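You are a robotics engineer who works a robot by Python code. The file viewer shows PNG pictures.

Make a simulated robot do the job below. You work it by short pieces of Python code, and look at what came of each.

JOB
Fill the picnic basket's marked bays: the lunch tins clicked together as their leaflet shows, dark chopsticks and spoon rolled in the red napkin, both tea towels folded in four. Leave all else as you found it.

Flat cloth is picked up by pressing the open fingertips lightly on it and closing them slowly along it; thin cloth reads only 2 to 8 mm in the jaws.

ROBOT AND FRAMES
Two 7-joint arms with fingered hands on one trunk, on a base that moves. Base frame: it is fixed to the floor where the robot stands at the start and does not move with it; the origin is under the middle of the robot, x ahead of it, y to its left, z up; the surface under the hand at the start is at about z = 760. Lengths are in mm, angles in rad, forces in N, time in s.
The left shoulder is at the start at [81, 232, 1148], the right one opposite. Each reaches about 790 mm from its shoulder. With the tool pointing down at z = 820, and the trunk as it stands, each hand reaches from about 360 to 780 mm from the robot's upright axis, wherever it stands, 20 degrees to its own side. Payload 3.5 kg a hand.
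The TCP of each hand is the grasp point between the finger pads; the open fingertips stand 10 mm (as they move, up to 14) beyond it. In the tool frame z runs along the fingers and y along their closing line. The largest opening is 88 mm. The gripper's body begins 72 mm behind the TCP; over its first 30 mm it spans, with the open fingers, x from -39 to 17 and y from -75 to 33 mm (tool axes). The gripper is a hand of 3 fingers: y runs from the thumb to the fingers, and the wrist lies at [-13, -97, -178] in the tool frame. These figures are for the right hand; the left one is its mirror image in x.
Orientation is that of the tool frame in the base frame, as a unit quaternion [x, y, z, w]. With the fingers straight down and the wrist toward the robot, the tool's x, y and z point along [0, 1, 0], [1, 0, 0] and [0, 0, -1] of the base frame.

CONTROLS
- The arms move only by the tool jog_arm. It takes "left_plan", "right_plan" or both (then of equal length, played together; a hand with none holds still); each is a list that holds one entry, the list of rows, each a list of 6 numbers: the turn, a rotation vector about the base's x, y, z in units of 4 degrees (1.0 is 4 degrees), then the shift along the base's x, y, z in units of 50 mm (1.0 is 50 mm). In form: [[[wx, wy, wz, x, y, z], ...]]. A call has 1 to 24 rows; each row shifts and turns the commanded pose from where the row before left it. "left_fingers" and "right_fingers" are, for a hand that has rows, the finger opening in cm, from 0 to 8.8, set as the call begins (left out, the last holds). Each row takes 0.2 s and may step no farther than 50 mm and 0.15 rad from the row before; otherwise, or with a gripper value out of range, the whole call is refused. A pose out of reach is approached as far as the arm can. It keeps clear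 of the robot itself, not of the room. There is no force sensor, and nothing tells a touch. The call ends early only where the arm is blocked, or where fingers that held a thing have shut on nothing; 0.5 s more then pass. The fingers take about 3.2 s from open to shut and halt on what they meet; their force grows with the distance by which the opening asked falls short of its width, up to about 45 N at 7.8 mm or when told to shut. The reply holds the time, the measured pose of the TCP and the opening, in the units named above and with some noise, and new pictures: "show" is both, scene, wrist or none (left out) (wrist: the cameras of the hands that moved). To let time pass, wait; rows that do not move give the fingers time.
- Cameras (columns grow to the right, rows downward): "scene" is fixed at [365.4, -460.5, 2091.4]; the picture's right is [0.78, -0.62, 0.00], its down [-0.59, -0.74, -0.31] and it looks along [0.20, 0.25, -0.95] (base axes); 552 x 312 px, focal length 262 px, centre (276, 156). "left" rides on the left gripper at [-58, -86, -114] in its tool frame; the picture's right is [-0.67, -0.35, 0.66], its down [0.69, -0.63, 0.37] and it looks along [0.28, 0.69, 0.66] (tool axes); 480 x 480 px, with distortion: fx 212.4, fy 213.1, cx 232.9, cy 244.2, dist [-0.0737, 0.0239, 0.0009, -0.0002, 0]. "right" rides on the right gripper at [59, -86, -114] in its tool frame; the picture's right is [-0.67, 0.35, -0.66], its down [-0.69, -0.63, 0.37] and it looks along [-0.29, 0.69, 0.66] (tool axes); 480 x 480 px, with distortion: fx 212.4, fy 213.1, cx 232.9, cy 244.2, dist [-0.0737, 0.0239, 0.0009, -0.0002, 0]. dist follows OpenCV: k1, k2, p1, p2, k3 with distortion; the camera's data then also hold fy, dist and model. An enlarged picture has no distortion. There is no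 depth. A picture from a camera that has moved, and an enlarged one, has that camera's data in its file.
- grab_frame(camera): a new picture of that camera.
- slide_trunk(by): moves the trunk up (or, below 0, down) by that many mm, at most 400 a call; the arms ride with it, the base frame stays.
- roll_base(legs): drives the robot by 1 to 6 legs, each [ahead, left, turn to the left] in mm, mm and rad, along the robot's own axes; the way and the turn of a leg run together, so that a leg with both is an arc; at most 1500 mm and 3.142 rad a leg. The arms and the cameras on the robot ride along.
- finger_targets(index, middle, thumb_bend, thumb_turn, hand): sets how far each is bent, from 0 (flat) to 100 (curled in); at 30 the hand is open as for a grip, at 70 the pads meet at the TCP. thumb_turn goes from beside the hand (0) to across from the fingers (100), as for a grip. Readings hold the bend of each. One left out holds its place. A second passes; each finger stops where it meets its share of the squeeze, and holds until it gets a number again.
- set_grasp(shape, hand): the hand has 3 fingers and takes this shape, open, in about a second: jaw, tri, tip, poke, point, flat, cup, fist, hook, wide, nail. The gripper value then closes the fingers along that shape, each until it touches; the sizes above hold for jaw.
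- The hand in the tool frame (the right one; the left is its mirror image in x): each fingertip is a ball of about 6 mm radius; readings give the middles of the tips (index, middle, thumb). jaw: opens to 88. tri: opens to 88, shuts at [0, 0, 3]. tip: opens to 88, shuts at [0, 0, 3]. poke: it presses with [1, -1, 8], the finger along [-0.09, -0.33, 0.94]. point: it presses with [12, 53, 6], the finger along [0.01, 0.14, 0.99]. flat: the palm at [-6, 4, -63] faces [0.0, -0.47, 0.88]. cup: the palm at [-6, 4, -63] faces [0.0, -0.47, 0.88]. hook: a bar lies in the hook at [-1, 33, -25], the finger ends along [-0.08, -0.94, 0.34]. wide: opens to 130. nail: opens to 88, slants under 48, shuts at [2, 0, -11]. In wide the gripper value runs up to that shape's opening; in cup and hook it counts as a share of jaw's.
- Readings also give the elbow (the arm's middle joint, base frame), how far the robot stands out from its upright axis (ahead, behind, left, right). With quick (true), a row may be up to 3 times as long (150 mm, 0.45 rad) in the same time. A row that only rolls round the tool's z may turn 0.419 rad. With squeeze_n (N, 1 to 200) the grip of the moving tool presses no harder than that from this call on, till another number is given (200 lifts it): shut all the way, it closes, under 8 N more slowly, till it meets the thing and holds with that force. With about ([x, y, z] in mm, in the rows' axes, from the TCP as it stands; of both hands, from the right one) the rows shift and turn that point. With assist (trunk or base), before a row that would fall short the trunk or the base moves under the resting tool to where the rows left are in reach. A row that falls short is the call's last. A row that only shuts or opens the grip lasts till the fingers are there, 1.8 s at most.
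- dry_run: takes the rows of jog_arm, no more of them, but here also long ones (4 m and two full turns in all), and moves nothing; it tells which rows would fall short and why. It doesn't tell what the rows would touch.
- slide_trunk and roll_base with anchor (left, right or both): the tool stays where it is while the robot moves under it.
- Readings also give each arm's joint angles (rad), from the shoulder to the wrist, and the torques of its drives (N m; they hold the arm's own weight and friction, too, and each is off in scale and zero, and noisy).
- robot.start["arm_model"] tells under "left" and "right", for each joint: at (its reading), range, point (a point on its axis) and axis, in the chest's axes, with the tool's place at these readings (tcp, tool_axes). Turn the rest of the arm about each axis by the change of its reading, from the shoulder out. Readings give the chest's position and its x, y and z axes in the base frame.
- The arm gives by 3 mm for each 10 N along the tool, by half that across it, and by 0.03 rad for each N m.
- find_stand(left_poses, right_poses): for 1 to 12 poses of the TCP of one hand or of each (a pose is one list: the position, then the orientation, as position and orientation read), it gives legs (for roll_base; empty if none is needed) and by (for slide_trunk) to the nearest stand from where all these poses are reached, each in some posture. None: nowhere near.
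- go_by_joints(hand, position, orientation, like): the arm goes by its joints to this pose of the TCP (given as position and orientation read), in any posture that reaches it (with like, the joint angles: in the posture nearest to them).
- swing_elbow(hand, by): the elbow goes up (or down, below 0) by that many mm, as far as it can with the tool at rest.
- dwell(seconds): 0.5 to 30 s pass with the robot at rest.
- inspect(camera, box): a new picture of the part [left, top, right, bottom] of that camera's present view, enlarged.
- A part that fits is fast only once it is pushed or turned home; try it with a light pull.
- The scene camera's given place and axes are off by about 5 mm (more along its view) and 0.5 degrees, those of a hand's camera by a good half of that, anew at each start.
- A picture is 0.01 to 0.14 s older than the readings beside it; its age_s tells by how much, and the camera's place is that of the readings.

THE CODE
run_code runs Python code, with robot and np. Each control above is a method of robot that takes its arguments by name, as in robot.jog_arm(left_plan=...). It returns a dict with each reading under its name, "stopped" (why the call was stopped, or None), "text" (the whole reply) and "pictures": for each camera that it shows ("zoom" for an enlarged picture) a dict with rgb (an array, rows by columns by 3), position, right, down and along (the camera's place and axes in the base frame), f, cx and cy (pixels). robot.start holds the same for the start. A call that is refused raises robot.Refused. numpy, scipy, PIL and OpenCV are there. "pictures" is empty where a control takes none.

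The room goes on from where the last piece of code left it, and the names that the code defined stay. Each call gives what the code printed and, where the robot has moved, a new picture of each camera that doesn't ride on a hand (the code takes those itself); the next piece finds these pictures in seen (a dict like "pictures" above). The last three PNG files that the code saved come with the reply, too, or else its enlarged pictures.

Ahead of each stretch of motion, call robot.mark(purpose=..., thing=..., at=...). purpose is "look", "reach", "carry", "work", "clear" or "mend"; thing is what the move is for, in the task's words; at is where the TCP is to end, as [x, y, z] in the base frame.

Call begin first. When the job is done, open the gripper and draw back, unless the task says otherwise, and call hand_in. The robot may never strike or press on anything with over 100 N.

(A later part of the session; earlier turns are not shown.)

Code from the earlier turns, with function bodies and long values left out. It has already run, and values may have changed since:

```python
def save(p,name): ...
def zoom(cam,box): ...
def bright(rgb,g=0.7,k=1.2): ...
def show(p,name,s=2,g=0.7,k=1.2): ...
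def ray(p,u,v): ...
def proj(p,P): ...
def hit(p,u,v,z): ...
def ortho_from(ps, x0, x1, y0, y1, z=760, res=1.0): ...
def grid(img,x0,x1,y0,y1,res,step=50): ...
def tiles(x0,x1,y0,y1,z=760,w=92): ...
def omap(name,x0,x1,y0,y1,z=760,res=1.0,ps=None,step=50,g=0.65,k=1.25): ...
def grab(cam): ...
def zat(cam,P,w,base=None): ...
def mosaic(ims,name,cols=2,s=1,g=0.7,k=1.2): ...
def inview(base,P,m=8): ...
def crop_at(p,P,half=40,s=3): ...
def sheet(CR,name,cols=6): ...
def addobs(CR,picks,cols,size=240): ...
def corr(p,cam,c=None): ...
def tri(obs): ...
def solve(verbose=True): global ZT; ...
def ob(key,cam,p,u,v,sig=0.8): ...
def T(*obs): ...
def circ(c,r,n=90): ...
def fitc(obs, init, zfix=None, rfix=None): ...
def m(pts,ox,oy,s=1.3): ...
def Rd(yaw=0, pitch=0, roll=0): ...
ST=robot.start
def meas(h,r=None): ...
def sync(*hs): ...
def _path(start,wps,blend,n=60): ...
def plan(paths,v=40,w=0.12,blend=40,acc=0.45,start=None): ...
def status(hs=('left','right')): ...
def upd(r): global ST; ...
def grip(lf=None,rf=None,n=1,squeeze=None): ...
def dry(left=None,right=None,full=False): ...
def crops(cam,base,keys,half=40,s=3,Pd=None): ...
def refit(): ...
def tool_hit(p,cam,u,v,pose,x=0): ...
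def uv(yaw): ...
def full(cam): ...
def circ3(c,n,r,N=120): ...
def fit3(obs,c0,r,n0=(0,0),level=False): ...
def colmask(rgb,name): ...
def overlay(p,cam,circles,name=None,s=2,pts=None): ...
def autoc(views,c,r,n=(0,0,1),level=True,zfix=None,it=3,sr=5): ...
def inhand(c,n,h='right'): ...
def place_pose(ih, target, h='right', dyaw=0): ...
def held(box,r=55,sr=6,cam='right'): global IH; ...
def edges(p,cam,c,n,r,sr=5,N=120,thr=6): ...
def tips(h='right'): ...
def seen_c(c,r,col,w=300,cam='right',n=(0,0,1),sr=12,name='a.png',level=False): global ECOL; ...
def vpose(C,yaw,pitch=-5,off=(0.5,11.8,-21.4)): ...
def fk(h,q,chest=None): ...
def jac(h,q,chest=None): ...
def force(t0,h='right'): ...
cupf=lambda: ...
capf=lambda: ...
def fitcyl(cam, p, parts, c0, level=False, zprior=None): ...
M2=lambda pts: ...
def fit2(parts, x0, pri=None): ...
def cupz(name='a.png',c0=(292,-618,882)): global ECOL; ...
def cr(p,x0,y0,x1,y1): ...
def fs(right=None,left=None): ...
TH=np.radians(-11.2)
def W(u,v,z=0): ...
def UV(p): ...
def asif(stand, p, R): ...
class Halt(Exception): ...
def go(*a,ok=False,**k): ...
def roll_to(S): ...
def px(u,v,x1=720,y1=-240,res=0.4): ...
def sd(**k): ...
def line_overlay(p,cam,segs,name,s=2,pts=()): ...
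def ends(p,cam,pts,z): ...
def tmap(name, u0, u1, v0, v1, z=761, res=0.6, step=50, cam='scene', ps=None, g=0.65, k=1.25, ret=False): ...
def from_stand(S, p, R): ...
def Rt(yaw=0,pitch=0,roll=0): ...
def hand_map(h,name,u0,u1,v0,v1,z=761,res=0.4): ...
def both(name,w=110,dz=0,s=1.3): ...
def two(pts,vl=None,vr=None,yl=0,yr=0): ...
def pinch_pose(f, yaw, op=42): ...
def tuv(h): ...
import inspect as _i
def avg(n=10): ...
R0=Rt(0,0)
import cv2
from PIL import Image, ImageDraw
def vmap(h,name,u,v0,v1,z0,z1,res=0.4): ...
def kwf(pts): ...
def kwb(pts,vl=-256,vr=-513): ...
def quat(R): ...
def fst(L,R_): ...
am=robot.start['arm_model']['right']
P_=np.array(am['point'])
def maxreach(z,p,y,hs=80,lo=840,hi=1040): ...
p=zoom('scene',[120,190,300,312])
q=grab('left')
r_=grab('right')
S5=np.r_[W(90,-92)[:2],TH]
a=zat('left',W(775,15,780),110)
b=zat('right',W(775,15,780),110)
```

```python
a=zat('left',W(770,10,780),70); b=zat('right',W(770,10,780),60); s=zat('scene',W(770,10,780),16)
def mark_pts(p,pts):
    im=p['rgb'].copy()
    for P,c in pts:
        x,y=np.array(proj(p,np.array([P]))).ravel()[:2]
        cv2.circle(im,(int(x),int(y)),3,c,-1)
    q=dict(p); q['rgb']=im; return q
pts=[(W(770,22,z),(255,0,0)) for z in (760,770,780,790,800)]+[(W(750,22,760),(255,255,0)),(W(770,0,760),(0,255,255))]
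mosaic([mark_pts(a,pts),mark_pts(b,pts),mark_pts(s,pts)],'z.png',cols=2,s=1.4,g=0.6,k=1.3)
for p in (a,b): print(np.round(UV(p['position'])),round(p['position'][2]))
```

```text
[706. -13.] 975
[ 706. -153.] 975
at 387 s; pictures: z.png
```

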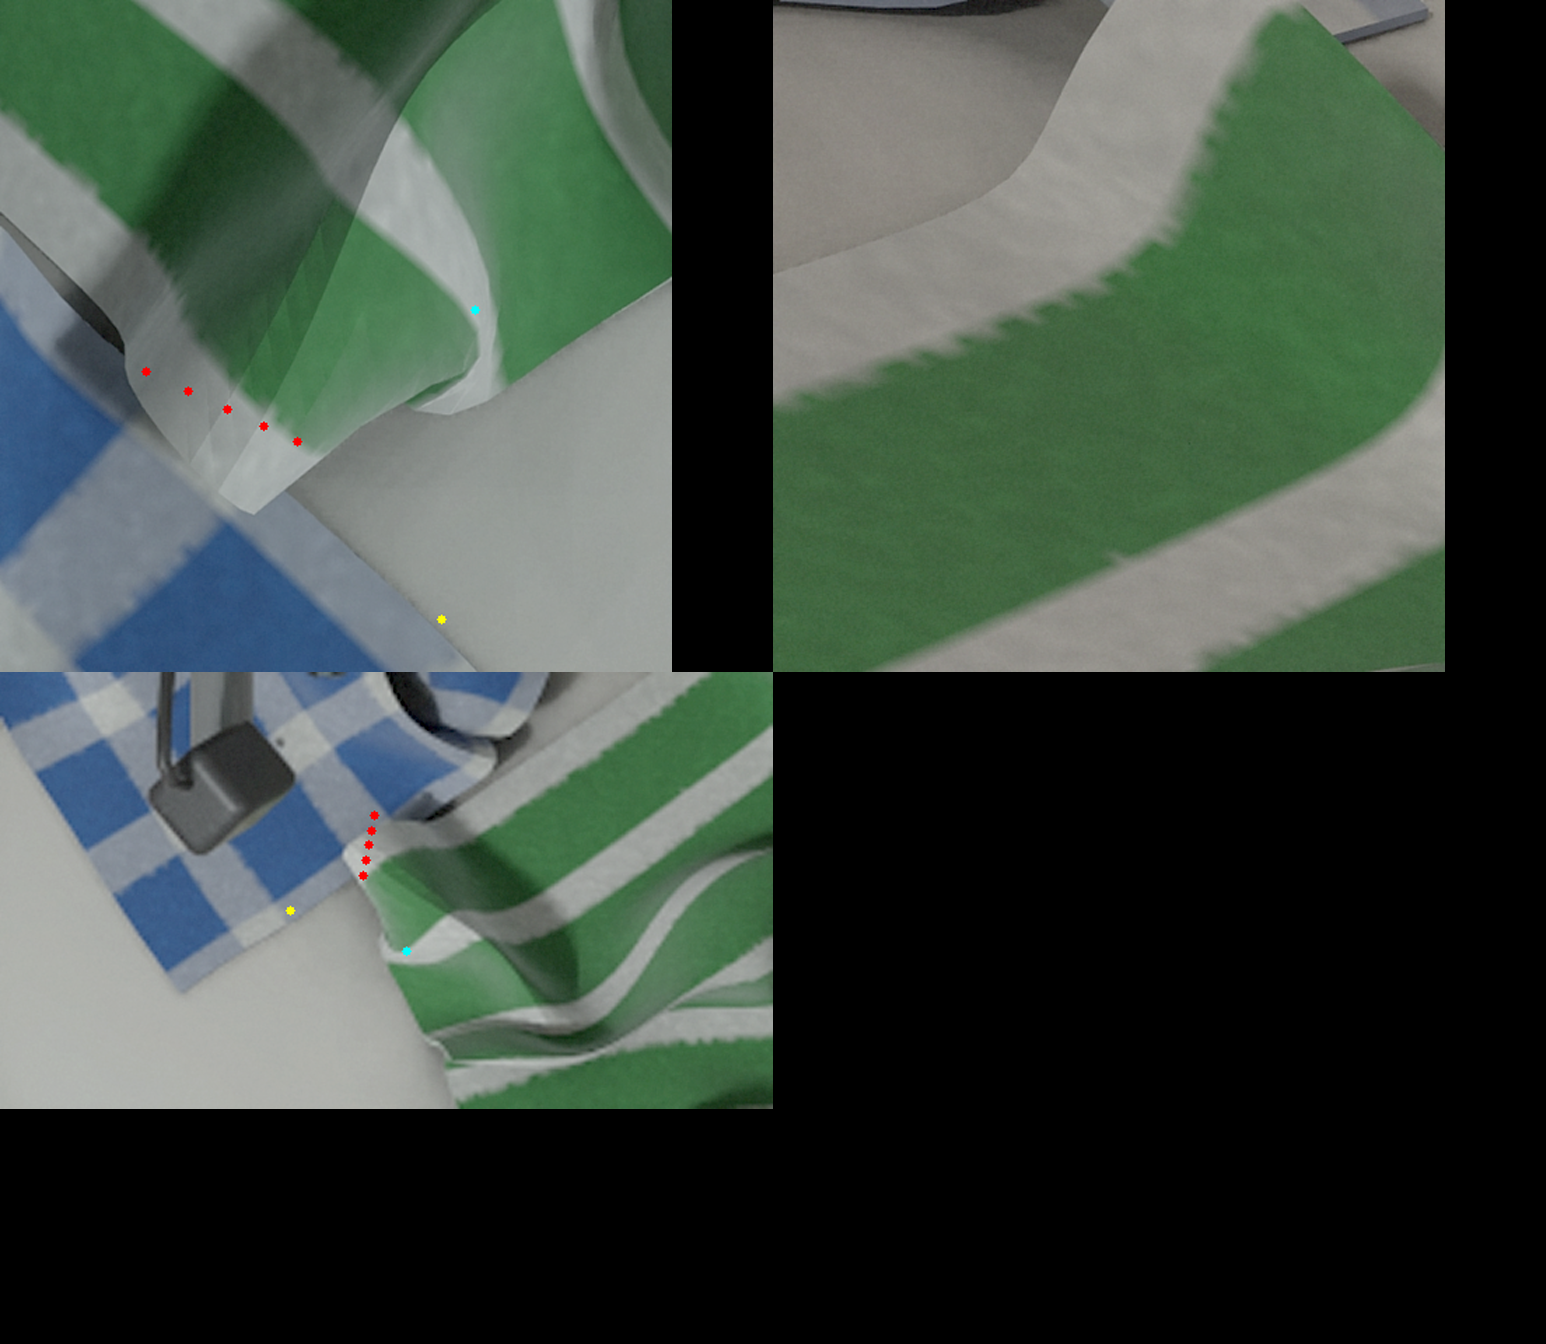

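```python
for z in (770,780,790): print(z,np.round(UV(hit(a,253/1.4,513/1.4,z)),1),np.round(UV(hit(s,343/1.4,(853-672)/1.4,z)),1))
gr=np.array([795.0,-161.0]); gl=np.array([768.0,10.0]); Rm=Rt(0,-1)
kw=dict(left=[(W(775,22,835),R0),(W(*gl,812),R0)],right=[(W(793,-172,840),R0),(W(*gr,795),Rm)])
print(sd(**kw))
go(**kw,lf=34,rf=33,v=[15,12],squeeze=20,ok=True)
print(tuv('left'),tuv('right'))
a=zat('left',W(768,10,778),110)
pts=[(W(765,22,z),(255,0,0)) for z in (760,770,780,790)]+[(W(750,22,760),(255,255,0)),(W(765,0,760),(0,255,255))]
show(mark_pts(a,pts),'z.png',s=1.6,g=0.55,k=1.3)
hand_map('right','hr.png',730,880,-220,-70,z=762,res=0.25)
```

```text
770 [764.3  28.2] [766.   26.3]
780 [761.4  26.1] [763.5  23.2]
790 [758.6  24.1] [761.1  20.1]
every row is in reach
rows 8
left t 388.7 pos [ 754.9 -140.5  812. ] err [-0.4 -1.1  0. ] rot [-0.2 -0.1  0. ] w 34.4 q [ 1.47  0.61 -1.48  1.13  1.2  -1.03  1.42] elb [494.0, 110.0, 1083.0]
right t 388.7 pos [ 749.  -313.1  794.7] err [ 0.4 -0.7 -0.3] rot [ 0.1  0.  -0.1] w 32.5 q [ 1.32  0.24 -0.87  0.67  0.91 -1.14  1.05] elb [380.0, -394.0, 1022.0]
[(791.0, 4.2, 808.5), (790.4, 17.9, 809.0), (743.0, 8.4, 810.1)] [(818.1, -157.0, 791.4), (817.5, -170.8, 791.3), (772.3, -161.0, 792.6)]
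at 389 s; pictures: scene, z.png, hr.png
```

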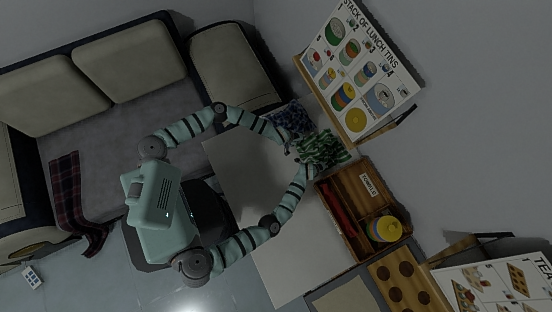

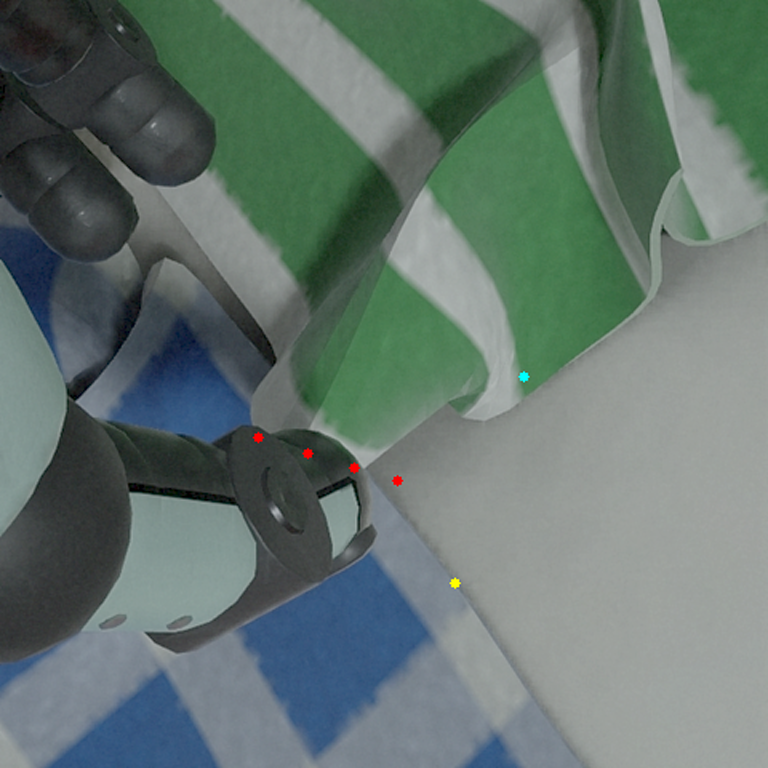

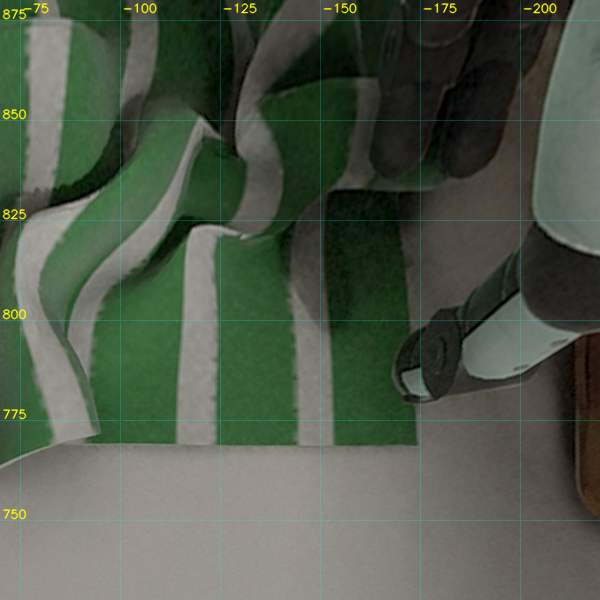

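```python
gr=np.array([797.0,-158.0]); gl=np.array([767.0,7.0])
go(left=[(W(*gl,785),R0),(W(*gl,769),R0)],right=[(W(*gr,778),Rm),(W(*gr,765.5),Rm)],v=[10,5],ok=True,quiet=True)
print(tuv('left'),tuv('right'),ST['right_position'],ST['left_position'])
robot.mark(purpose='work',thing='green tea towel: pinch the near corners',at=W(gr[0]+8,gr[1],768).tolist())
gl=gl+[9,0]; gr=gr+[8,0]
go(left=[(W(*gl,769),R0),(W(*gl,770),R0)],right=[(W(*gr,765.5),Rm),(W(*gr,767),Rm)],lf=0,rf=0,v=[2,0.5],squeeze=15,ok=True)
print(tuv('left'),tuv('right'))
both('b0.png',150,0)
```

```text
[(788.9, 1.5, 766.5), (788.3, 15.1, 767.0), (740.9, 5.6, 768.0)] [(819.9, -153.1, 768.4), (821.5, -166.9, 768.1), (775.7, -158.0, 770.6)] [753.5, -310.1, 771.3] [752.3, -142.8, 770.0]
rows 9
left t 392.9 pos [ 762.  -144.9  771.4] err [-0.6 -1.   1.4] rot [-0.2 -0.1  0. ] w 0.0 q [ 1.42  0.5  -1.48  0.95  1.16 -0.93  1.34] elb [487.0, 87.0, 1055.0]
right t 392.9 pos [ 759.1 -312.4  770.6] err [ 0.1 -1.1  3.6] rot [-0.1 -0.6  0. ] w 0.0 q [ 1.44  0.1  -1.14  0.27  1.14 -0.85  0.87] elb [389.0, -342.0, 1039.0]
[(778.6, 0.5, 767.8), (776.2, 15.6, 768.0), (768.0, 6.0, 766.7)] [(817.5, -154.7, 768.8), (801.9, -167.6, 769.0), (811.4, -158.2, 769.2)]
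at 394 s; pictures: scene, b0.png
```

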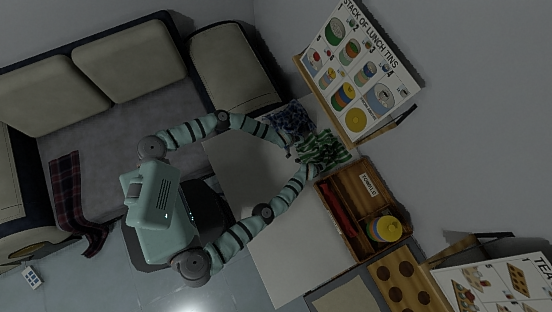

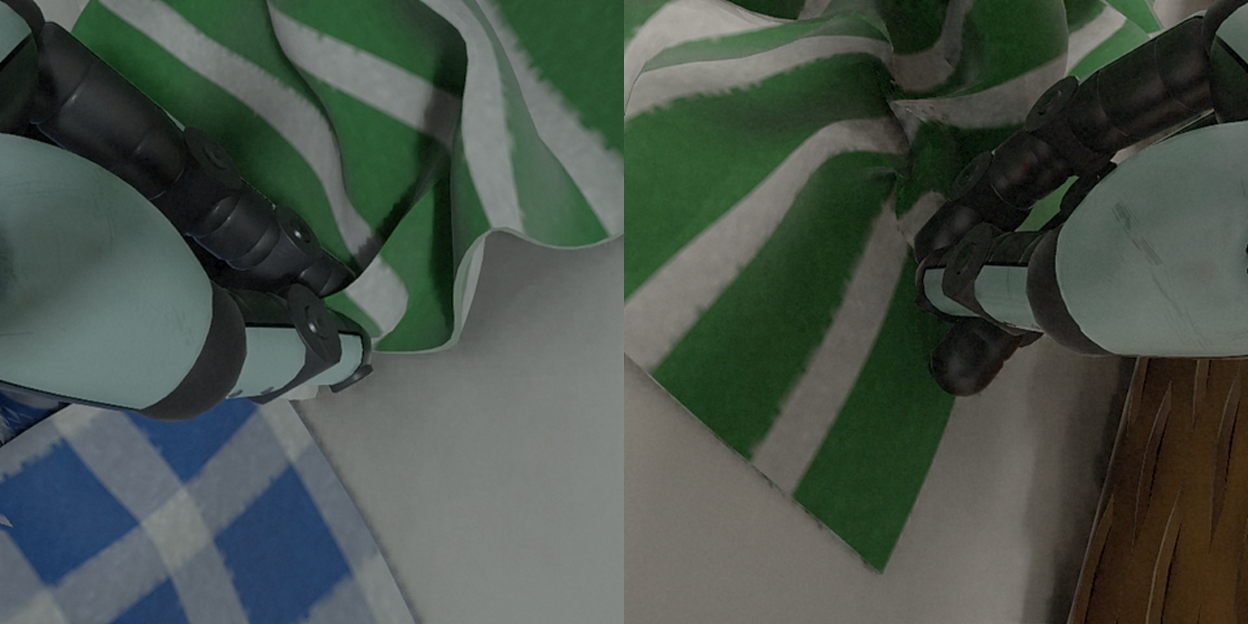

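```python
robot.mark(purpose='mend',thing='green tea towel: pinch the near right corner again',at=W(796,-158,778).tolist())
R2=Rt(0,2)
go(left=[(W(gl[0],gl[1],777),R0),(W(gl[0]-6,gl[1]-2,792),R0)],right=[(W(803,-158,777),R0),(W(796,-158,780),R2)],rf=34,v=[3,3],ok=True)
upd(robot.slide_trunk(by=-70,anchor='both')); sync(); status()
print(tuv('left'),tuv('right'))
both('b0.png',150,0)
```

```text
rows 9
left t 396.1 pos [ 756.3 -145.6  792.4] err [-0.  -0.9  0.4] rot [-0.2 -0.1 -0.1] w 0.0 q [ 1.46  0.56 -1.5   1.06  1.18 -0.98  1.41] elb [492.0, 99.0, 1072.0]
right t 396.1 pos [ 747.7 -310.5  778.9] err [-2.5 -0.9 -1.1] rot [-0.1  0.2 -0.1] w 33.6 q [ 1.38  0.3  -1.24  0.72  1.03 -0.99  1.22] elb [383.0, -405.0, 1034.0]
left t 397.9 pos [ 755.2 -145.7  793.8] err [0. 0. 0.] rot [0. 0. 0.] w 0.0 q [ 1.65  0.77 -1.44  1.41  1.28 -1.23  1.57] elb [526.0, 135.0, 1039.0]
right t 397.9 pos [ 746.8 -311.   780.8] err [0. 0. 0.] rot [0. 0. 0.] w 33.6 q [ 1.48  0.54 -1.12  1.19  1.1  -1.36  1.44] elb [406.0, -470.0, 977.0]
[(772.1, -1.6, 790.2), (770.2, 11.7, 790.5), (761.4, 3.9, 789.1)] [(816.5, -155.7, 778.6), (816.4, -168.1, 778.1), (769.3, -160.5, 777.2)]
at 398 s; pictures: scene, b0.png
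```

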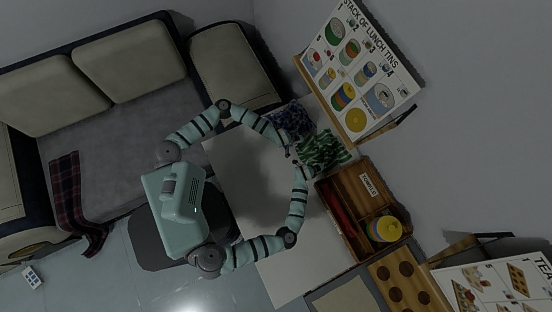

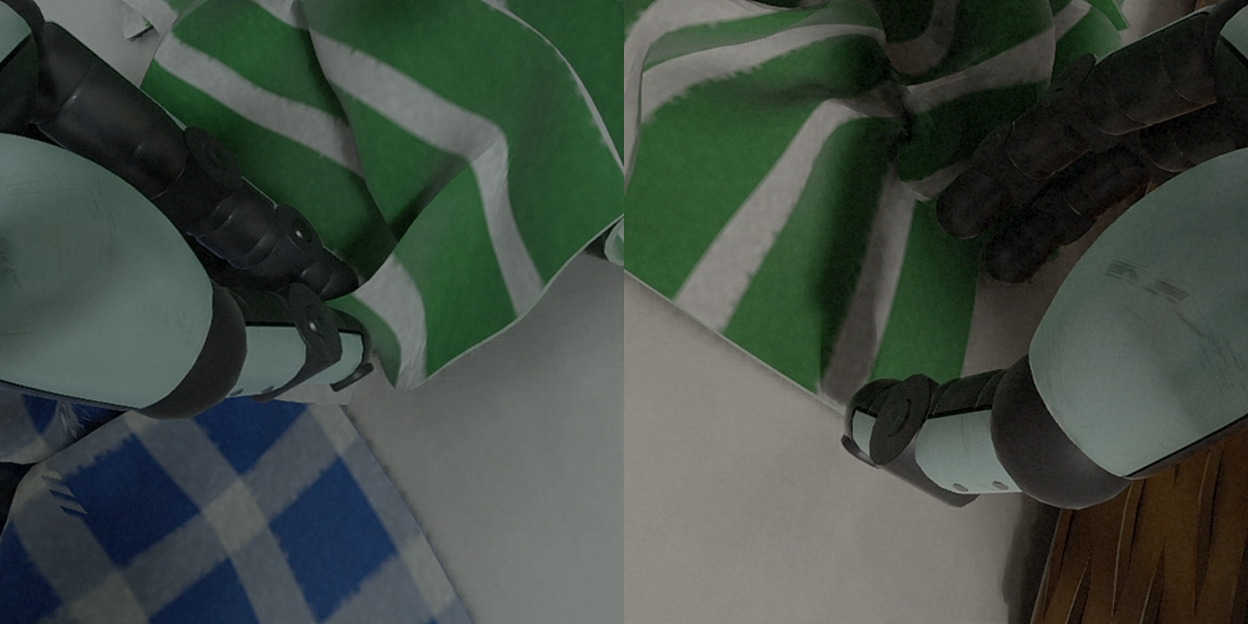

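```python
R1=Rt(0,1); gr=np.array([797.0,-157.0])
go(right=[(W(*gr,775),R1),(W(*gr,766),R1)],v=[6,4],squeeze=20,ok=True)
print(tuv('right'))
go(right=[(W(gr[0]+4,gr[1],766),R1)],rf=16,v=1.2,squeeze=20,ok=True)
print(tuv('right'))
show(zat('right',W(800,-158,768),110),'z.png',s=1.4,g=0.55,k=1.3)
```

```text
rows 4
right t 399.1 pos [ 751.5 -308.4  770.1] err [0.2 0.4 4.1] rot [ 0.2 -0.2  0. ] w 34.4 q [ 1.48  0.5  -1.12  1.12  1.09 -1.31  1.4 ] elb [408.0, -460.0, 972.0]
[(820.6, -152.1, 767.6), (820.5, -164.7, 767.1), (774.2, -156.8, 767.8)]
rows 4
right t 401.6 pos [ 754.9 -308.9  769. ] err [-0.4  0.7  3. ] rot [ 0.1 -0.4  0. ] w 8.3 q [ 1.48  0.49 -1.12  1.09  1.09 -1.3   1.38] elb [409.0, -457.0, 972.0]
[(805.6, -150.9, 767.5), (806.4, -164.9, 766.7), (791.8, -156.5, 767.7)]
at 402 s; pictures: scene, z.png
```

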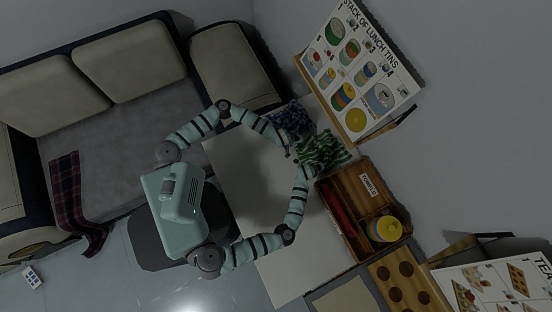

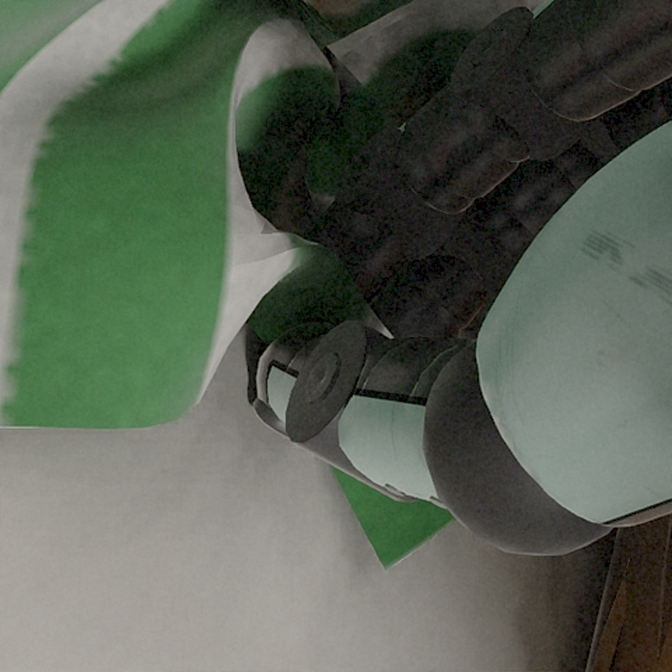

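```python
go(right=[(W(gr[0]+4,gr[1],767.5),R1)],rf=0,v=0.4,squeeze=15,ok=True)
robot.mark(purpose='work',thing='green tea towel: lift it by two corners',at=W(740,-175,860).tolist())
go(left=[(W(765,4,805),R0),(W(745,10,860),R0)],right=[(W(792,-157,795),R0),(W(745,-178,860),R0)],v=[8,14],ok=True)
print(tuv('left'),tuv('right'))
both('b0.png',330,0)
tmap('m0.png',640,1060,-260,120,800,0.5,50,g=0.6,k=1.3)
```

```text
rows 4
right t 402.9 pos [ 755.2 -309.1  769.2] err [-0.1  0.5  1.7] rot [ 0.1 -0.4  0. ] w 4.1 q [ 1.48  0.49 -1.12  1.09  1.09 -1.3   1.38] elb [409.0, -457.0, 972.0]
rows 11
left t 405.7 pos [ 732.9 -134.5  858.3] err [ 0.1  0.4 -1.7] rot [0.  0.3 0. ] w 0.0 q [ 1.75  0.89 -1.41  1.58  1.43 -1.38  1.62] elb [522.0, 159.0, 1077.0]
right t 405.7 pos [ 696.1 -319.   859. ] err [-0.1  0.3 -1. ] rot [ 0.1 -0.2 -0.1] w 3.6 q [ 1.54  0.73 -1.06  1.53  1.34 -1.65  1.61] elb [393.0, -516.0, 1014.0]
[(748.1, 5.1, 854.7), (746.1, 18.4, 855.0), (737.3, 10.5, 853.6)] [(747.0, -170.4, 856.5), (748.2, -186.9, 857.1), (738.0, -177.5, 858.4)]
at 406 s; pictures: scene, b0.png, m0.png
```

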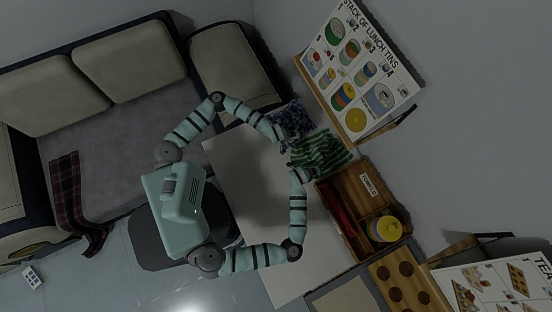

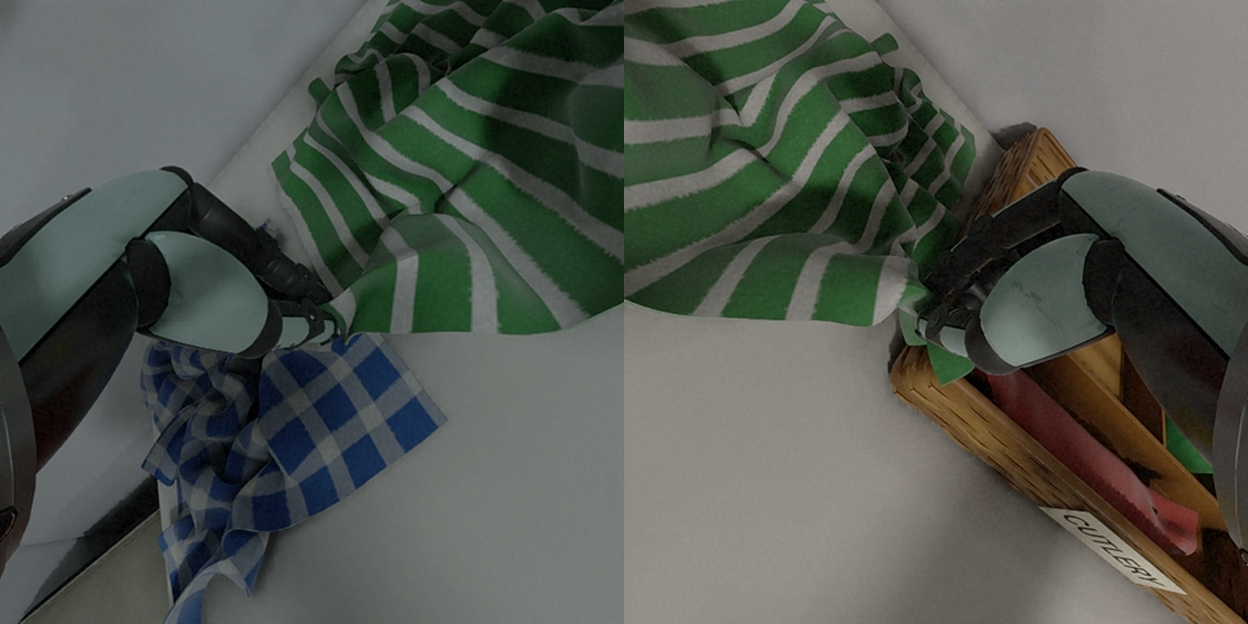

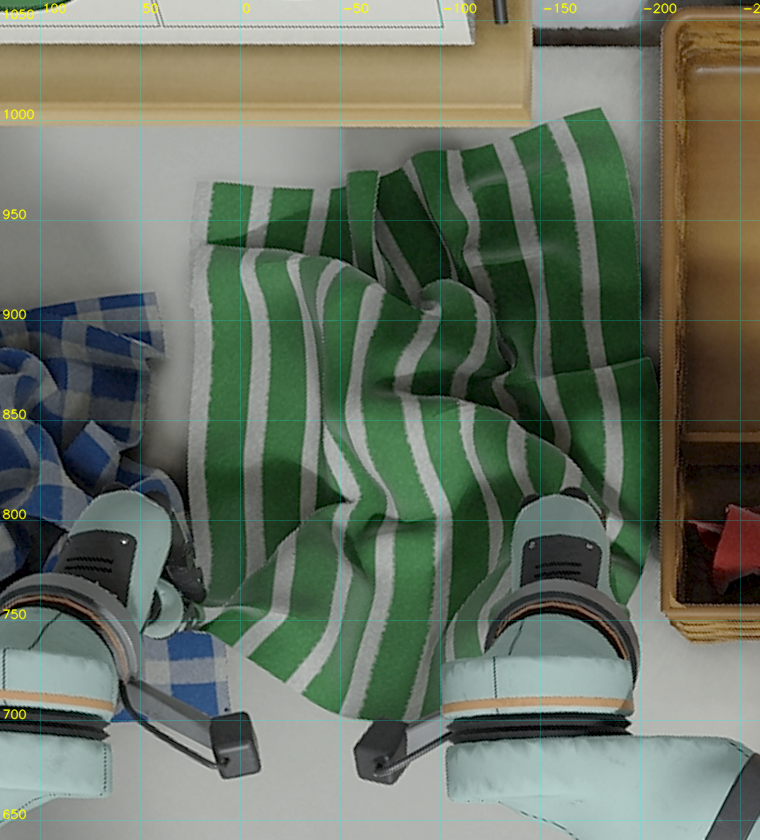

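```python
robot.mark(purpose='work',thing='green tea towel: let it hang and spread it',at=W(690,-260,1160).tolist())
def kw2(pts): return dict(left=[(W(u,vc+hs,z),Rt(0,p)) for u,z,p,vc,hs in pts],right=[(W(u,vc-hs,z),Rt(0,p)) for u,z,p,vc,hs in pts])
pts=[(755,980,12,-86,100),(750,1120,26,-92,108),(715,1170,30,-115,120),(680,1170,30,-135,124)]
print(sd(**kw2(pts)))
go(**kw2(pts),v=[28,28,20,14],squeeze=18,ok=True)
print(tuv('left'),tuv('right'))
q=grab('left'); r_=grab('right'); mosaic([q,r_],'z2.png',cols=2,s=1.4,g=0.6,k=1.3)
show(zat('scene',W(690,-135,1000),110),'z.png',s=2,g=0.6,k=1.3)
```

```text
every row is in reach
rows 17
left t 410.4 pos [ 665.4 -142.6 1168.9] err [ 0.5  0.3 -1.1] rot [ 0.4  0.4 -0. ] w 0.0 q [ 2.24  1.08 -1.26  1.9   1.56 -1.76  1.89] elb [471.0, 184.0, 1219.0]
right t 410.4 pos [ 617.3 -385.1 1168.1] err [ 0.6  1.  -1.9] rot [ 0.   0.  -0.1] w 0.3 q [ 1.86  1.17 -0.8   1.97  1.53 -1.91  1.72] elb [318.0, -588.0, 1147.0]
[(686.0, -15.5, 1168.1), (681.7, -0.8, 1166.2), (676.1, -11.5, 1162.5)] [(684.2, -254.1, 1167.3), (683.9, -267.1, 1168.1), (675.0, -258.9, 1162.9)]
at 411 s; pictures: scene, z2.png, z.png
```

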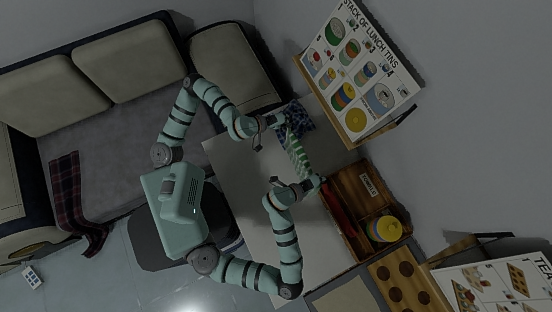

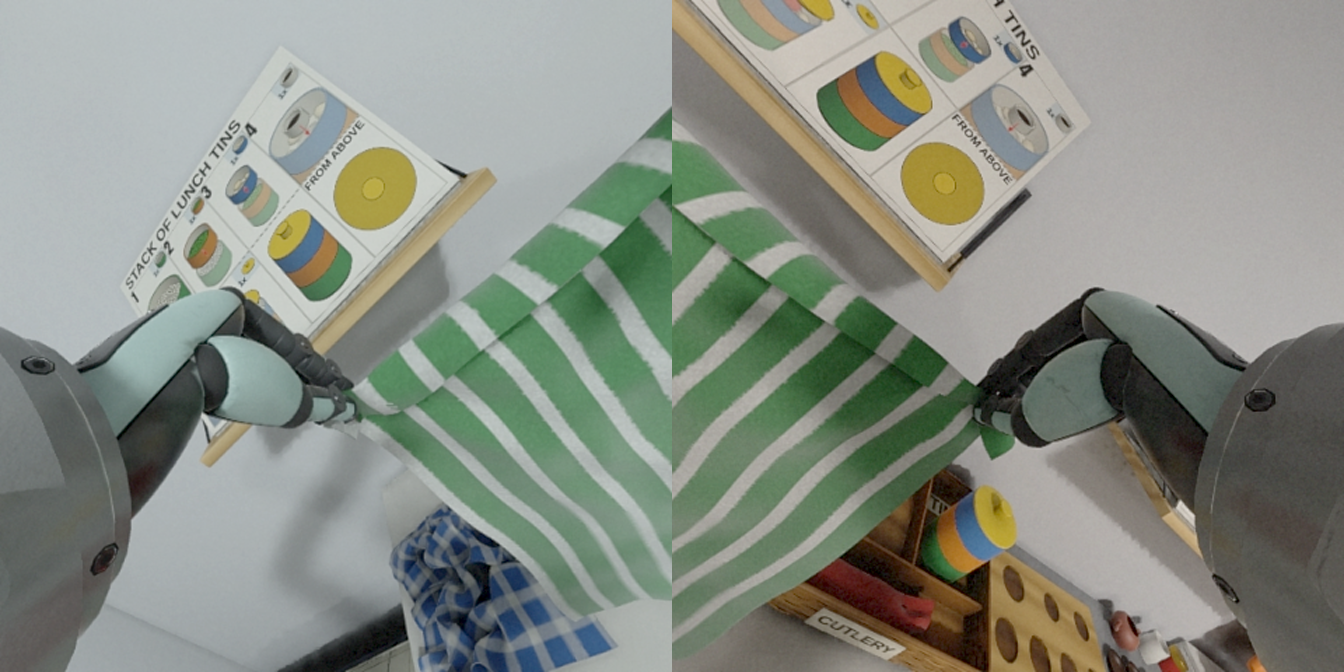

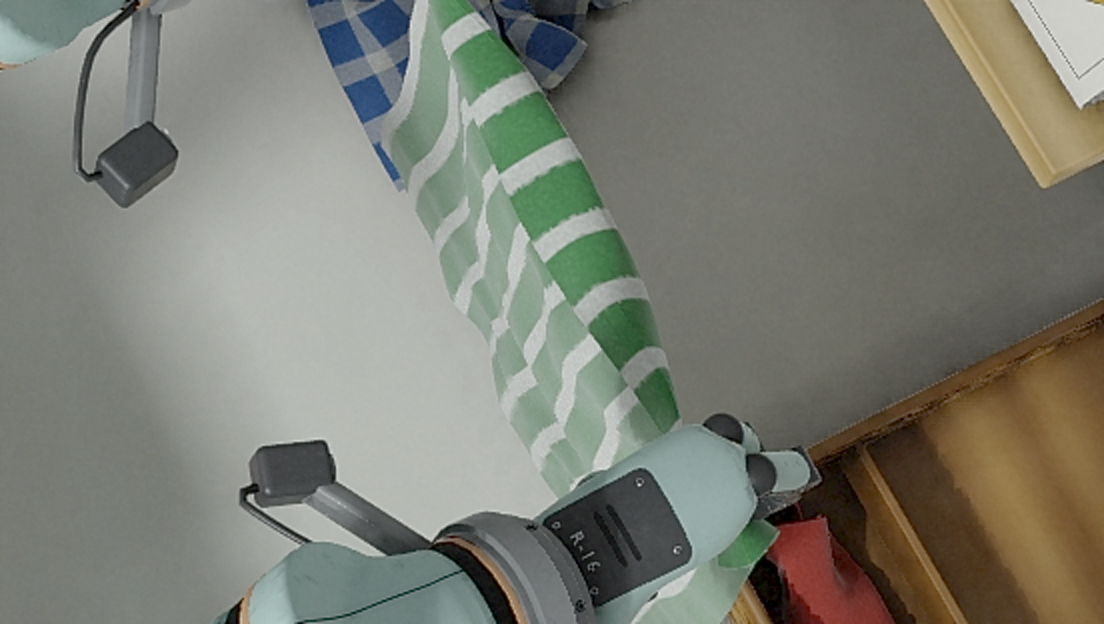

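```python
vmap('left','vl.png',682,-320,50,740,1200,res=0.6); vmap('right','vr.png',682,-320,50,740,1200,res=0.6)
a=np.array(Image.open('vl.png')); b=np.array(Image.open('vr.png')); Image.fromarray(np.hstack([a,b])).save('vl.png')
import os; os.remove('vr.png')
pl=grab('left'); pr=grab('right'); ps=zat('scene',W(690,-135,1000),130)
show(ps,'z.png',s=2,g=0.6,k=1.3)
```

```text
at 412 s; pictures: vl.png, z.png
```

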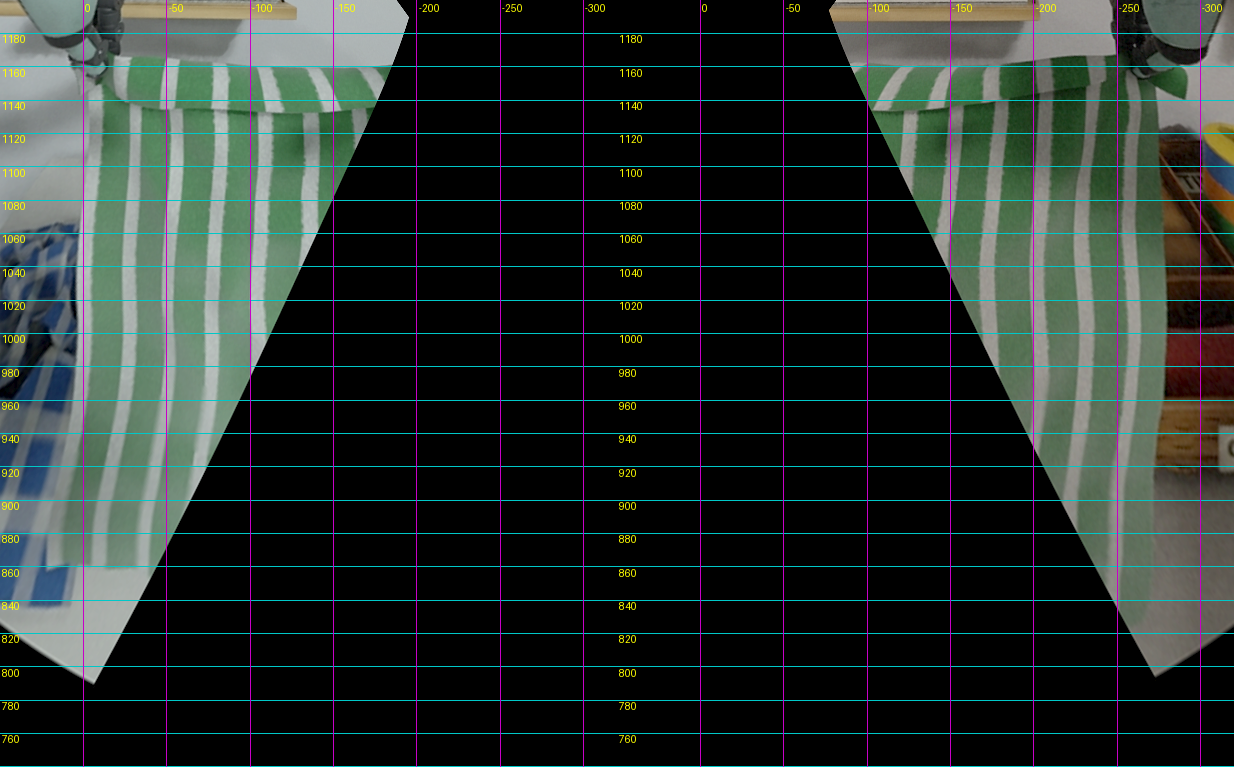

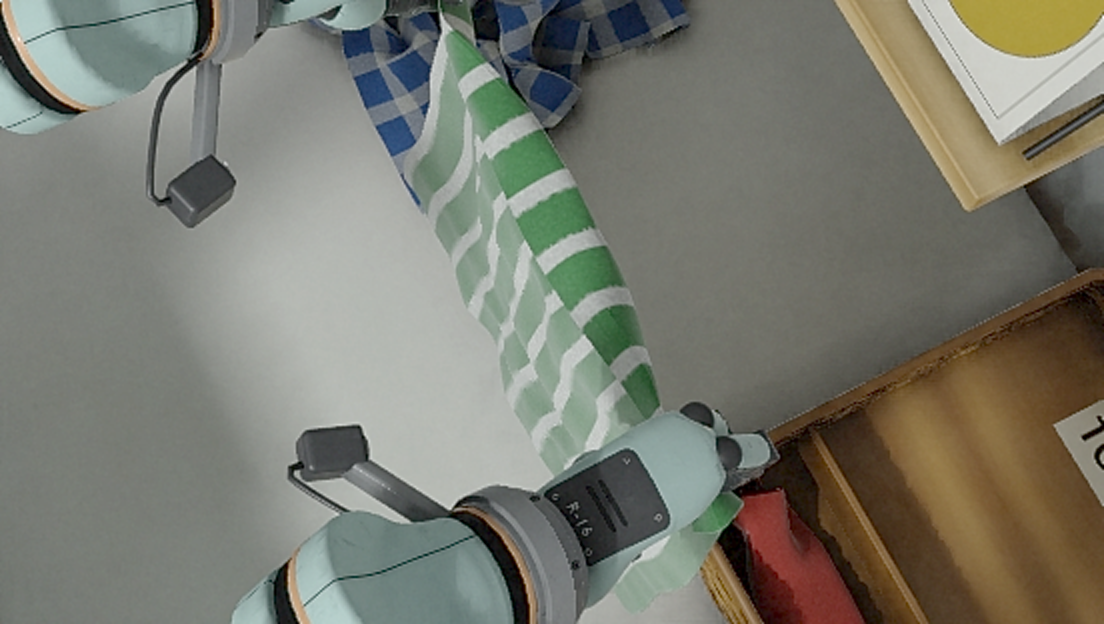

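```python
def ray(p,x,y):
    o=np.array(p['position'],float); q=np.array(hit(p,x,y,700.0),float); d=q-o; return o,d/np.linalg.norm(d)
def tri(*rs):
    A=np.zeros((3,3)); b=np.zeros(3)
    for o,d in rs:
        M=np.eye(3)-np.outer(d,d); A+=M; b+=M@o
    X=np.linalg.solve(A,b); return X,[round(float(np.linalg.norm((np.eye(3)-np.outer(d,d))@(X-o))),1) for o,d in rs]
def ray_to(p,P):
    o=np.array(p['position'],float); d=np.array(P)-o; return o,d/np.linalg.norm(d)
def uvz(X): return np.round(np.r_[UV(X),X[2]],1)
X,e=tri(ray_to(pl,W(682,22,858)),ray(ps,404/2,162/2)); print('BL',uvz(X),e)
X,e=tri(ray_to(pr,W(682,-268,826)),ray(ps,628/2,612/2)); print('BR?',uvz(X),e)
X,e=tri(ray_to(pr,W(682,-268,826)),ray(ps,700/2,570/2)); print('BR?',uvz(X),e)
a=zat('right',W(682,-262,850),70); b=zat('scene',W(682,-262,850),30); c=zat('left',W(682,10,850),70); d_=zat('scene',W(682,10,850),30)
mosaic([a,b,c,d_],'z.png',cols=2,s=1.2,g=0.6,k=1.3)
```

```text
Traceback (most recent call last):
  File "code2", line 27, in hit
    else: d=ray(p,u,v)
            ~~~^^^^^^^
  File "code162", line 2, in ray
    o=np.array(p['position'],float); q=np.array(hit(p,x,y,700.0),float); d=q-o; return o,d/np.linalg.norm(d)
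                                                ~~~^^^^^^^^^^^^^
  File "code2", line 27, in hit
    else: d=ray(p,u,v)
            ~~~^^^^^^^
  File "code162", line 2, in ray
    o=np.array(p['position'],float); q=np.array(hit(p,x,y,700.0),float); d=q-o; return o,d/np.linalg.norm(d)
                                                ~~~^^^^^^^^^^^^^
RecursionError: maximum recursion depth exceeded
at 412 s; pictures: none, as the robot has not moved
```

```python
import types
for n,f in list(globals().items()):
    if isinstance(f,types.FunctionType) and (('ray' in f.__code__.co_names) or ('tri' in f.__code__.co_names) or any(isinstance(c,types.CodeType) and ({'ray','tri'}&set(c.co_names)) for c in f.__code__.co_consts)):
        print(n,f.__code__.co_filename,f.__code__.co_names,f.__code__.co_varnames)
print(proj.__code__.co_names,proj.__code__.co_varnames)
print({k:(v if k!='rgb' else 0) for k,v in pl.items()})
```

```text
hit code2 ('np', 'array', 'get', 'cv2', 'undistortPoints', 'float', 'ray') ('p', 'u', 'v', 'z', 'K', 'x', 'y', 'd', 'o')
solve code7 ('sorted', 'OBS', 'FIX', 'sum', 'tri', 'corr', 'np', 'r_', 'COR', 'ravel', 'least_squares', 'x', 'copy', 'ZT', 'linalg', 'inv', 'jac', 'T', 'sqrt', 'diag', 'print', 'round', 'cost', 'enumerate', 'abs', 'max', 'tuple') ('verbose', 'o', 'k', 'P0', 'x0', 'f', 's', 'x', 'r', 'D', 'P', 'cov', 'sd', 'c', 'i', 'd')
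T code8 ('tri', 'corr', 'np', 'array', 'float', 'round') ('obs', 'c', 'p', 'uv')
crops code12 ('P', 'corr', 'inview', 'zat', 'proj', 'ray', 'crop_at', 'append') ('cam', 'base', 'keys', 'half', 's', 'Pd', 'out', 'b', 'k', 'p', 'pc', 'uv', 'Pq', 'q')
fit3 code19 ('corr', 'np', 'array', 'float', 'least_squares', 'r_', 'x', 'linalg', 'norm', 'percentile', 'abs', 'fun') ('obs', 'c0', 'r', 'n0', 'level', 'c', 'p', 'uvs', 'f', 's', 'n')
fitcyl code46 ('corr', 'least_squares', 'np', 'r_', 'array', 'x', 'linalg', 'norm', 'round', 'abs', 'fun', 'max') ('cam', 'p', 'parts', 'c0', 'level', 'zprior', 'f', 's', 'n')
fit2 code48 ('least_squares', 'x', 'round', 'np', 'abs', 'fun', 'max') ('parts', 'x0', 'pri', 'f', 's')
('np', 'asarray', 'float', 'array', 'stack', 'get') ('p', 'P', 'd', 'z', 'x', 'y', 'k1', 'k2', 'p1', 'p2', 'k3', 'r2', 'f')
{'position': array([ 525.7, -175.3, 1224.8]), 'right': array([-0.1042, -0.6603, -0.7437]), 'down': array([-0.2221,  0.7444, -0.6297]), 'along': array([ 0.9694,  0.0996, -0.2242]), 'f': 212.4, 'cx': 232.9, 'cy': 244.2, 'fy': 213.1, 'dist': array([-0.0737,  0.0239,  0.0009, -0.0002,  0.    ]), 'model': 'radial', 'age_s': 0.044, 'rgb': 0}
at 412 s; pictures: none, as the robot has not moved
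```

```python
def ray(p,u,v):
    d=np.array(p['along'],float)+(u-p['cx'])/p['f']*np.array(p['right'],float)+(v-p['cy'])/p.get('fy',p['f'])*np.array(p['down'],float)
    return d/np.linalg.norm(d)
def ray2(p,x,y):
    o=np.array(p['position'],float); q=np.array(hit(p,x,y,700.0),float); d=q-o; return o,d/np.linalg.norm(d)
tri2=tri
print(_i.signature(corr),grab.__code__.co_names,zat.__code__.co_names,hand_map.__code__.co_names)
print(np.round(proj(ps,np.array([hit(ps,100,100,800.)])),2))
X,e=tri2(ray_to(pl,W(682,22,858)),ray2(ps,404/2,162/2)); print('BL',uvz(X),e)
a=zat('right',W(682,-262,850),70); b=zat('scene',W(682,-262,850),30); c=zat('left',W(682,10,850),70); d_=zat('scene',W(682,10,850),30)
mosaic([a,b,c,d_],'z.png',cols=2,s=1.2,g=0.6,k=1.3)
```

```text
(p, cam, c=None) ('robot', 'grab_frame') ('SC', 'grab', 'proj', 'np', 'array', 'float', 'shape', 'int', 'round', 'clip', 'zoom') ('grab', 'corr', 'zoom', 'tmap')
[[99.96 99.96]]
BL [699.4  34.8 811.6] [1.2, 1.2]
at 412 s; pictures: z.png
```

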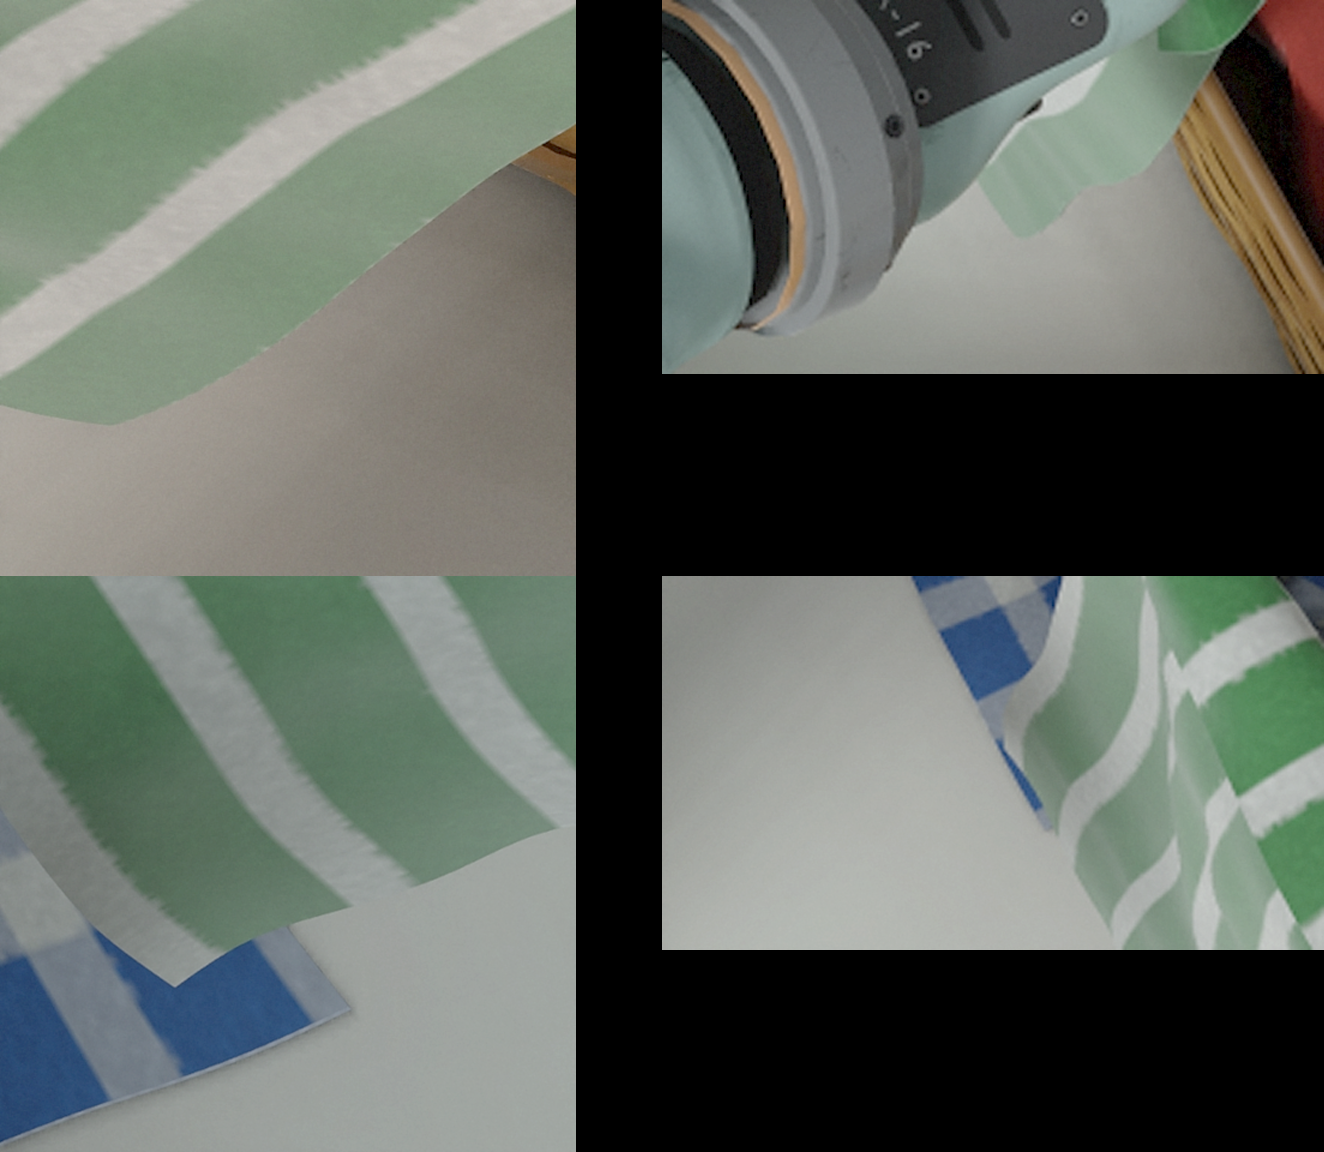

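```python
X,e=tri2(ray2(corr(a,'right'),112/1.2,424/1.2),ray2(corr(b,'scene'),(1022-662)/1.2,238/1.2)); print('BR',uvz(X),e)
X,e=tri2(ray2(corr(c,'left'),175/1.2,(987-576)/1.2),ray2(corr(d_,'scene'),(1005-662)/1.2,(735-576)/1.2)); print('BL',uvz(X),e)
X,e=tri2(ray2(corr(c,'left'),175/1.2,(987-576)/1.2),ray2(corr(d_,'scene'),(1010-662)/1.2,(755-576)/1.2)); print('BL',uvz(X),e)
```

```text
BR [ 696.1 -268.4  781.3] [0.3, 0.3]
BL [697.   27.8 811.7] [1.5, 1.5]
BL [698.3  27.1 804.1] [1.3, 1.3]
at 412 s; pictures: none, as the robot has not moved
```

```python
def stand(u,v,deg): return np.r_[W(u,v,0)[:2],TH+np.radians(deg)]
def dn(psi): 
    a=np.radians(psi); return np.array([np.cos(a),np.sin(a)]),np.array([-np.sin(a),np.cos(a)])
def kwr(O,psi,pts,hs,yaw=None,dl_=0,dr_=0):
    d,n=dn(psi); yaw=psi if yaw is None else yaw
    return dict(left=[(W(*(O+(s+dl_)*d+hs*n),z),Rt(yaw,p)) for s,z,p in pts],right=[(W(*(O+(s+dr_)*d-hs*n),z),Rt(yaw,p)) for s,z,p in pts])
def as_if(S,kw): return {h:[asif(S,p,R) for p,R in kw[h]] for h in kw}
M=np.array([570.0,-200.0]); psi=-45
p1=[(-105,1165,10),(-100,1130,10),(10,1020,15),(115,925,20),(50,900,20),(-30,830,15),(-60,772,0)]
for S in [(88,-97,0),(30,-97,0),(40,-70,-20),(50,-40,-25),(50,-97,-25)]:
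    print(S,sd(**as_if(stand(*S),kwr(M,psi,p1,134)))[:420])
p2=[(0,820,0),(0,767,0),(0,960,10)]
for S in [(108,-350,0),(60,-380,10),(55,-400,22)]:
    print(S,sd(**as_if(stand(*S),kwr(M,psi+90,p2,92)))[:420])
```

```text
(88, -97, 0) right hand would fall short: row 1, 2, 3, 4, 5, 6, 7 (row 1: joint 1, 5, 7 at its end (1 is at the shoulder); short by 57.0 mm and 0.175 rad; the last pose is in reach with the trunk moved by 50.0 mm)
(30, -97, 0) right hand would fall short: row 1, 2, 5, 6, 7 (row 1: joint 1, 5, 7 at its end (1 is at the shoulder); short by 17.0 mm and 0.07 rad; another posture of the arm reaches the last pose)
(40, -70, -20) right hand would fall short: row 1, 2, 3, 6, 7 (row 1: the arm would meet the robot's body; short by 3.0 mm and 0.0 rad; another posture of the arm reaches the last pose)
(50, -40, -25) right hand would fall short: row 2, 6, 7 (row 2: the arm would meet the robot's body; short by 28.0 mm and 0.0 rad; another posture of the arm reaches the last pose)
(50, -97, -25) right hand would fall short: row 1, 2, 3, 6, 7 (row 1: the arm would meet the robot's body; short by 55.0 mm and 0.105 rad; another posture of the arm reaches the last pose)
(108, -350, 0) left hand would fall short: row 1, 2, 3 (row 1: joint 3, 7 at its end (1 is at the shoulder); short by 94.0 mm and 0.209 rad; another posture of the arm reaches the last pose)
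(60, -380, 10) every row is in reach
(55, -400, 22) every row is in reach
at 412 s; pictures: scene
```

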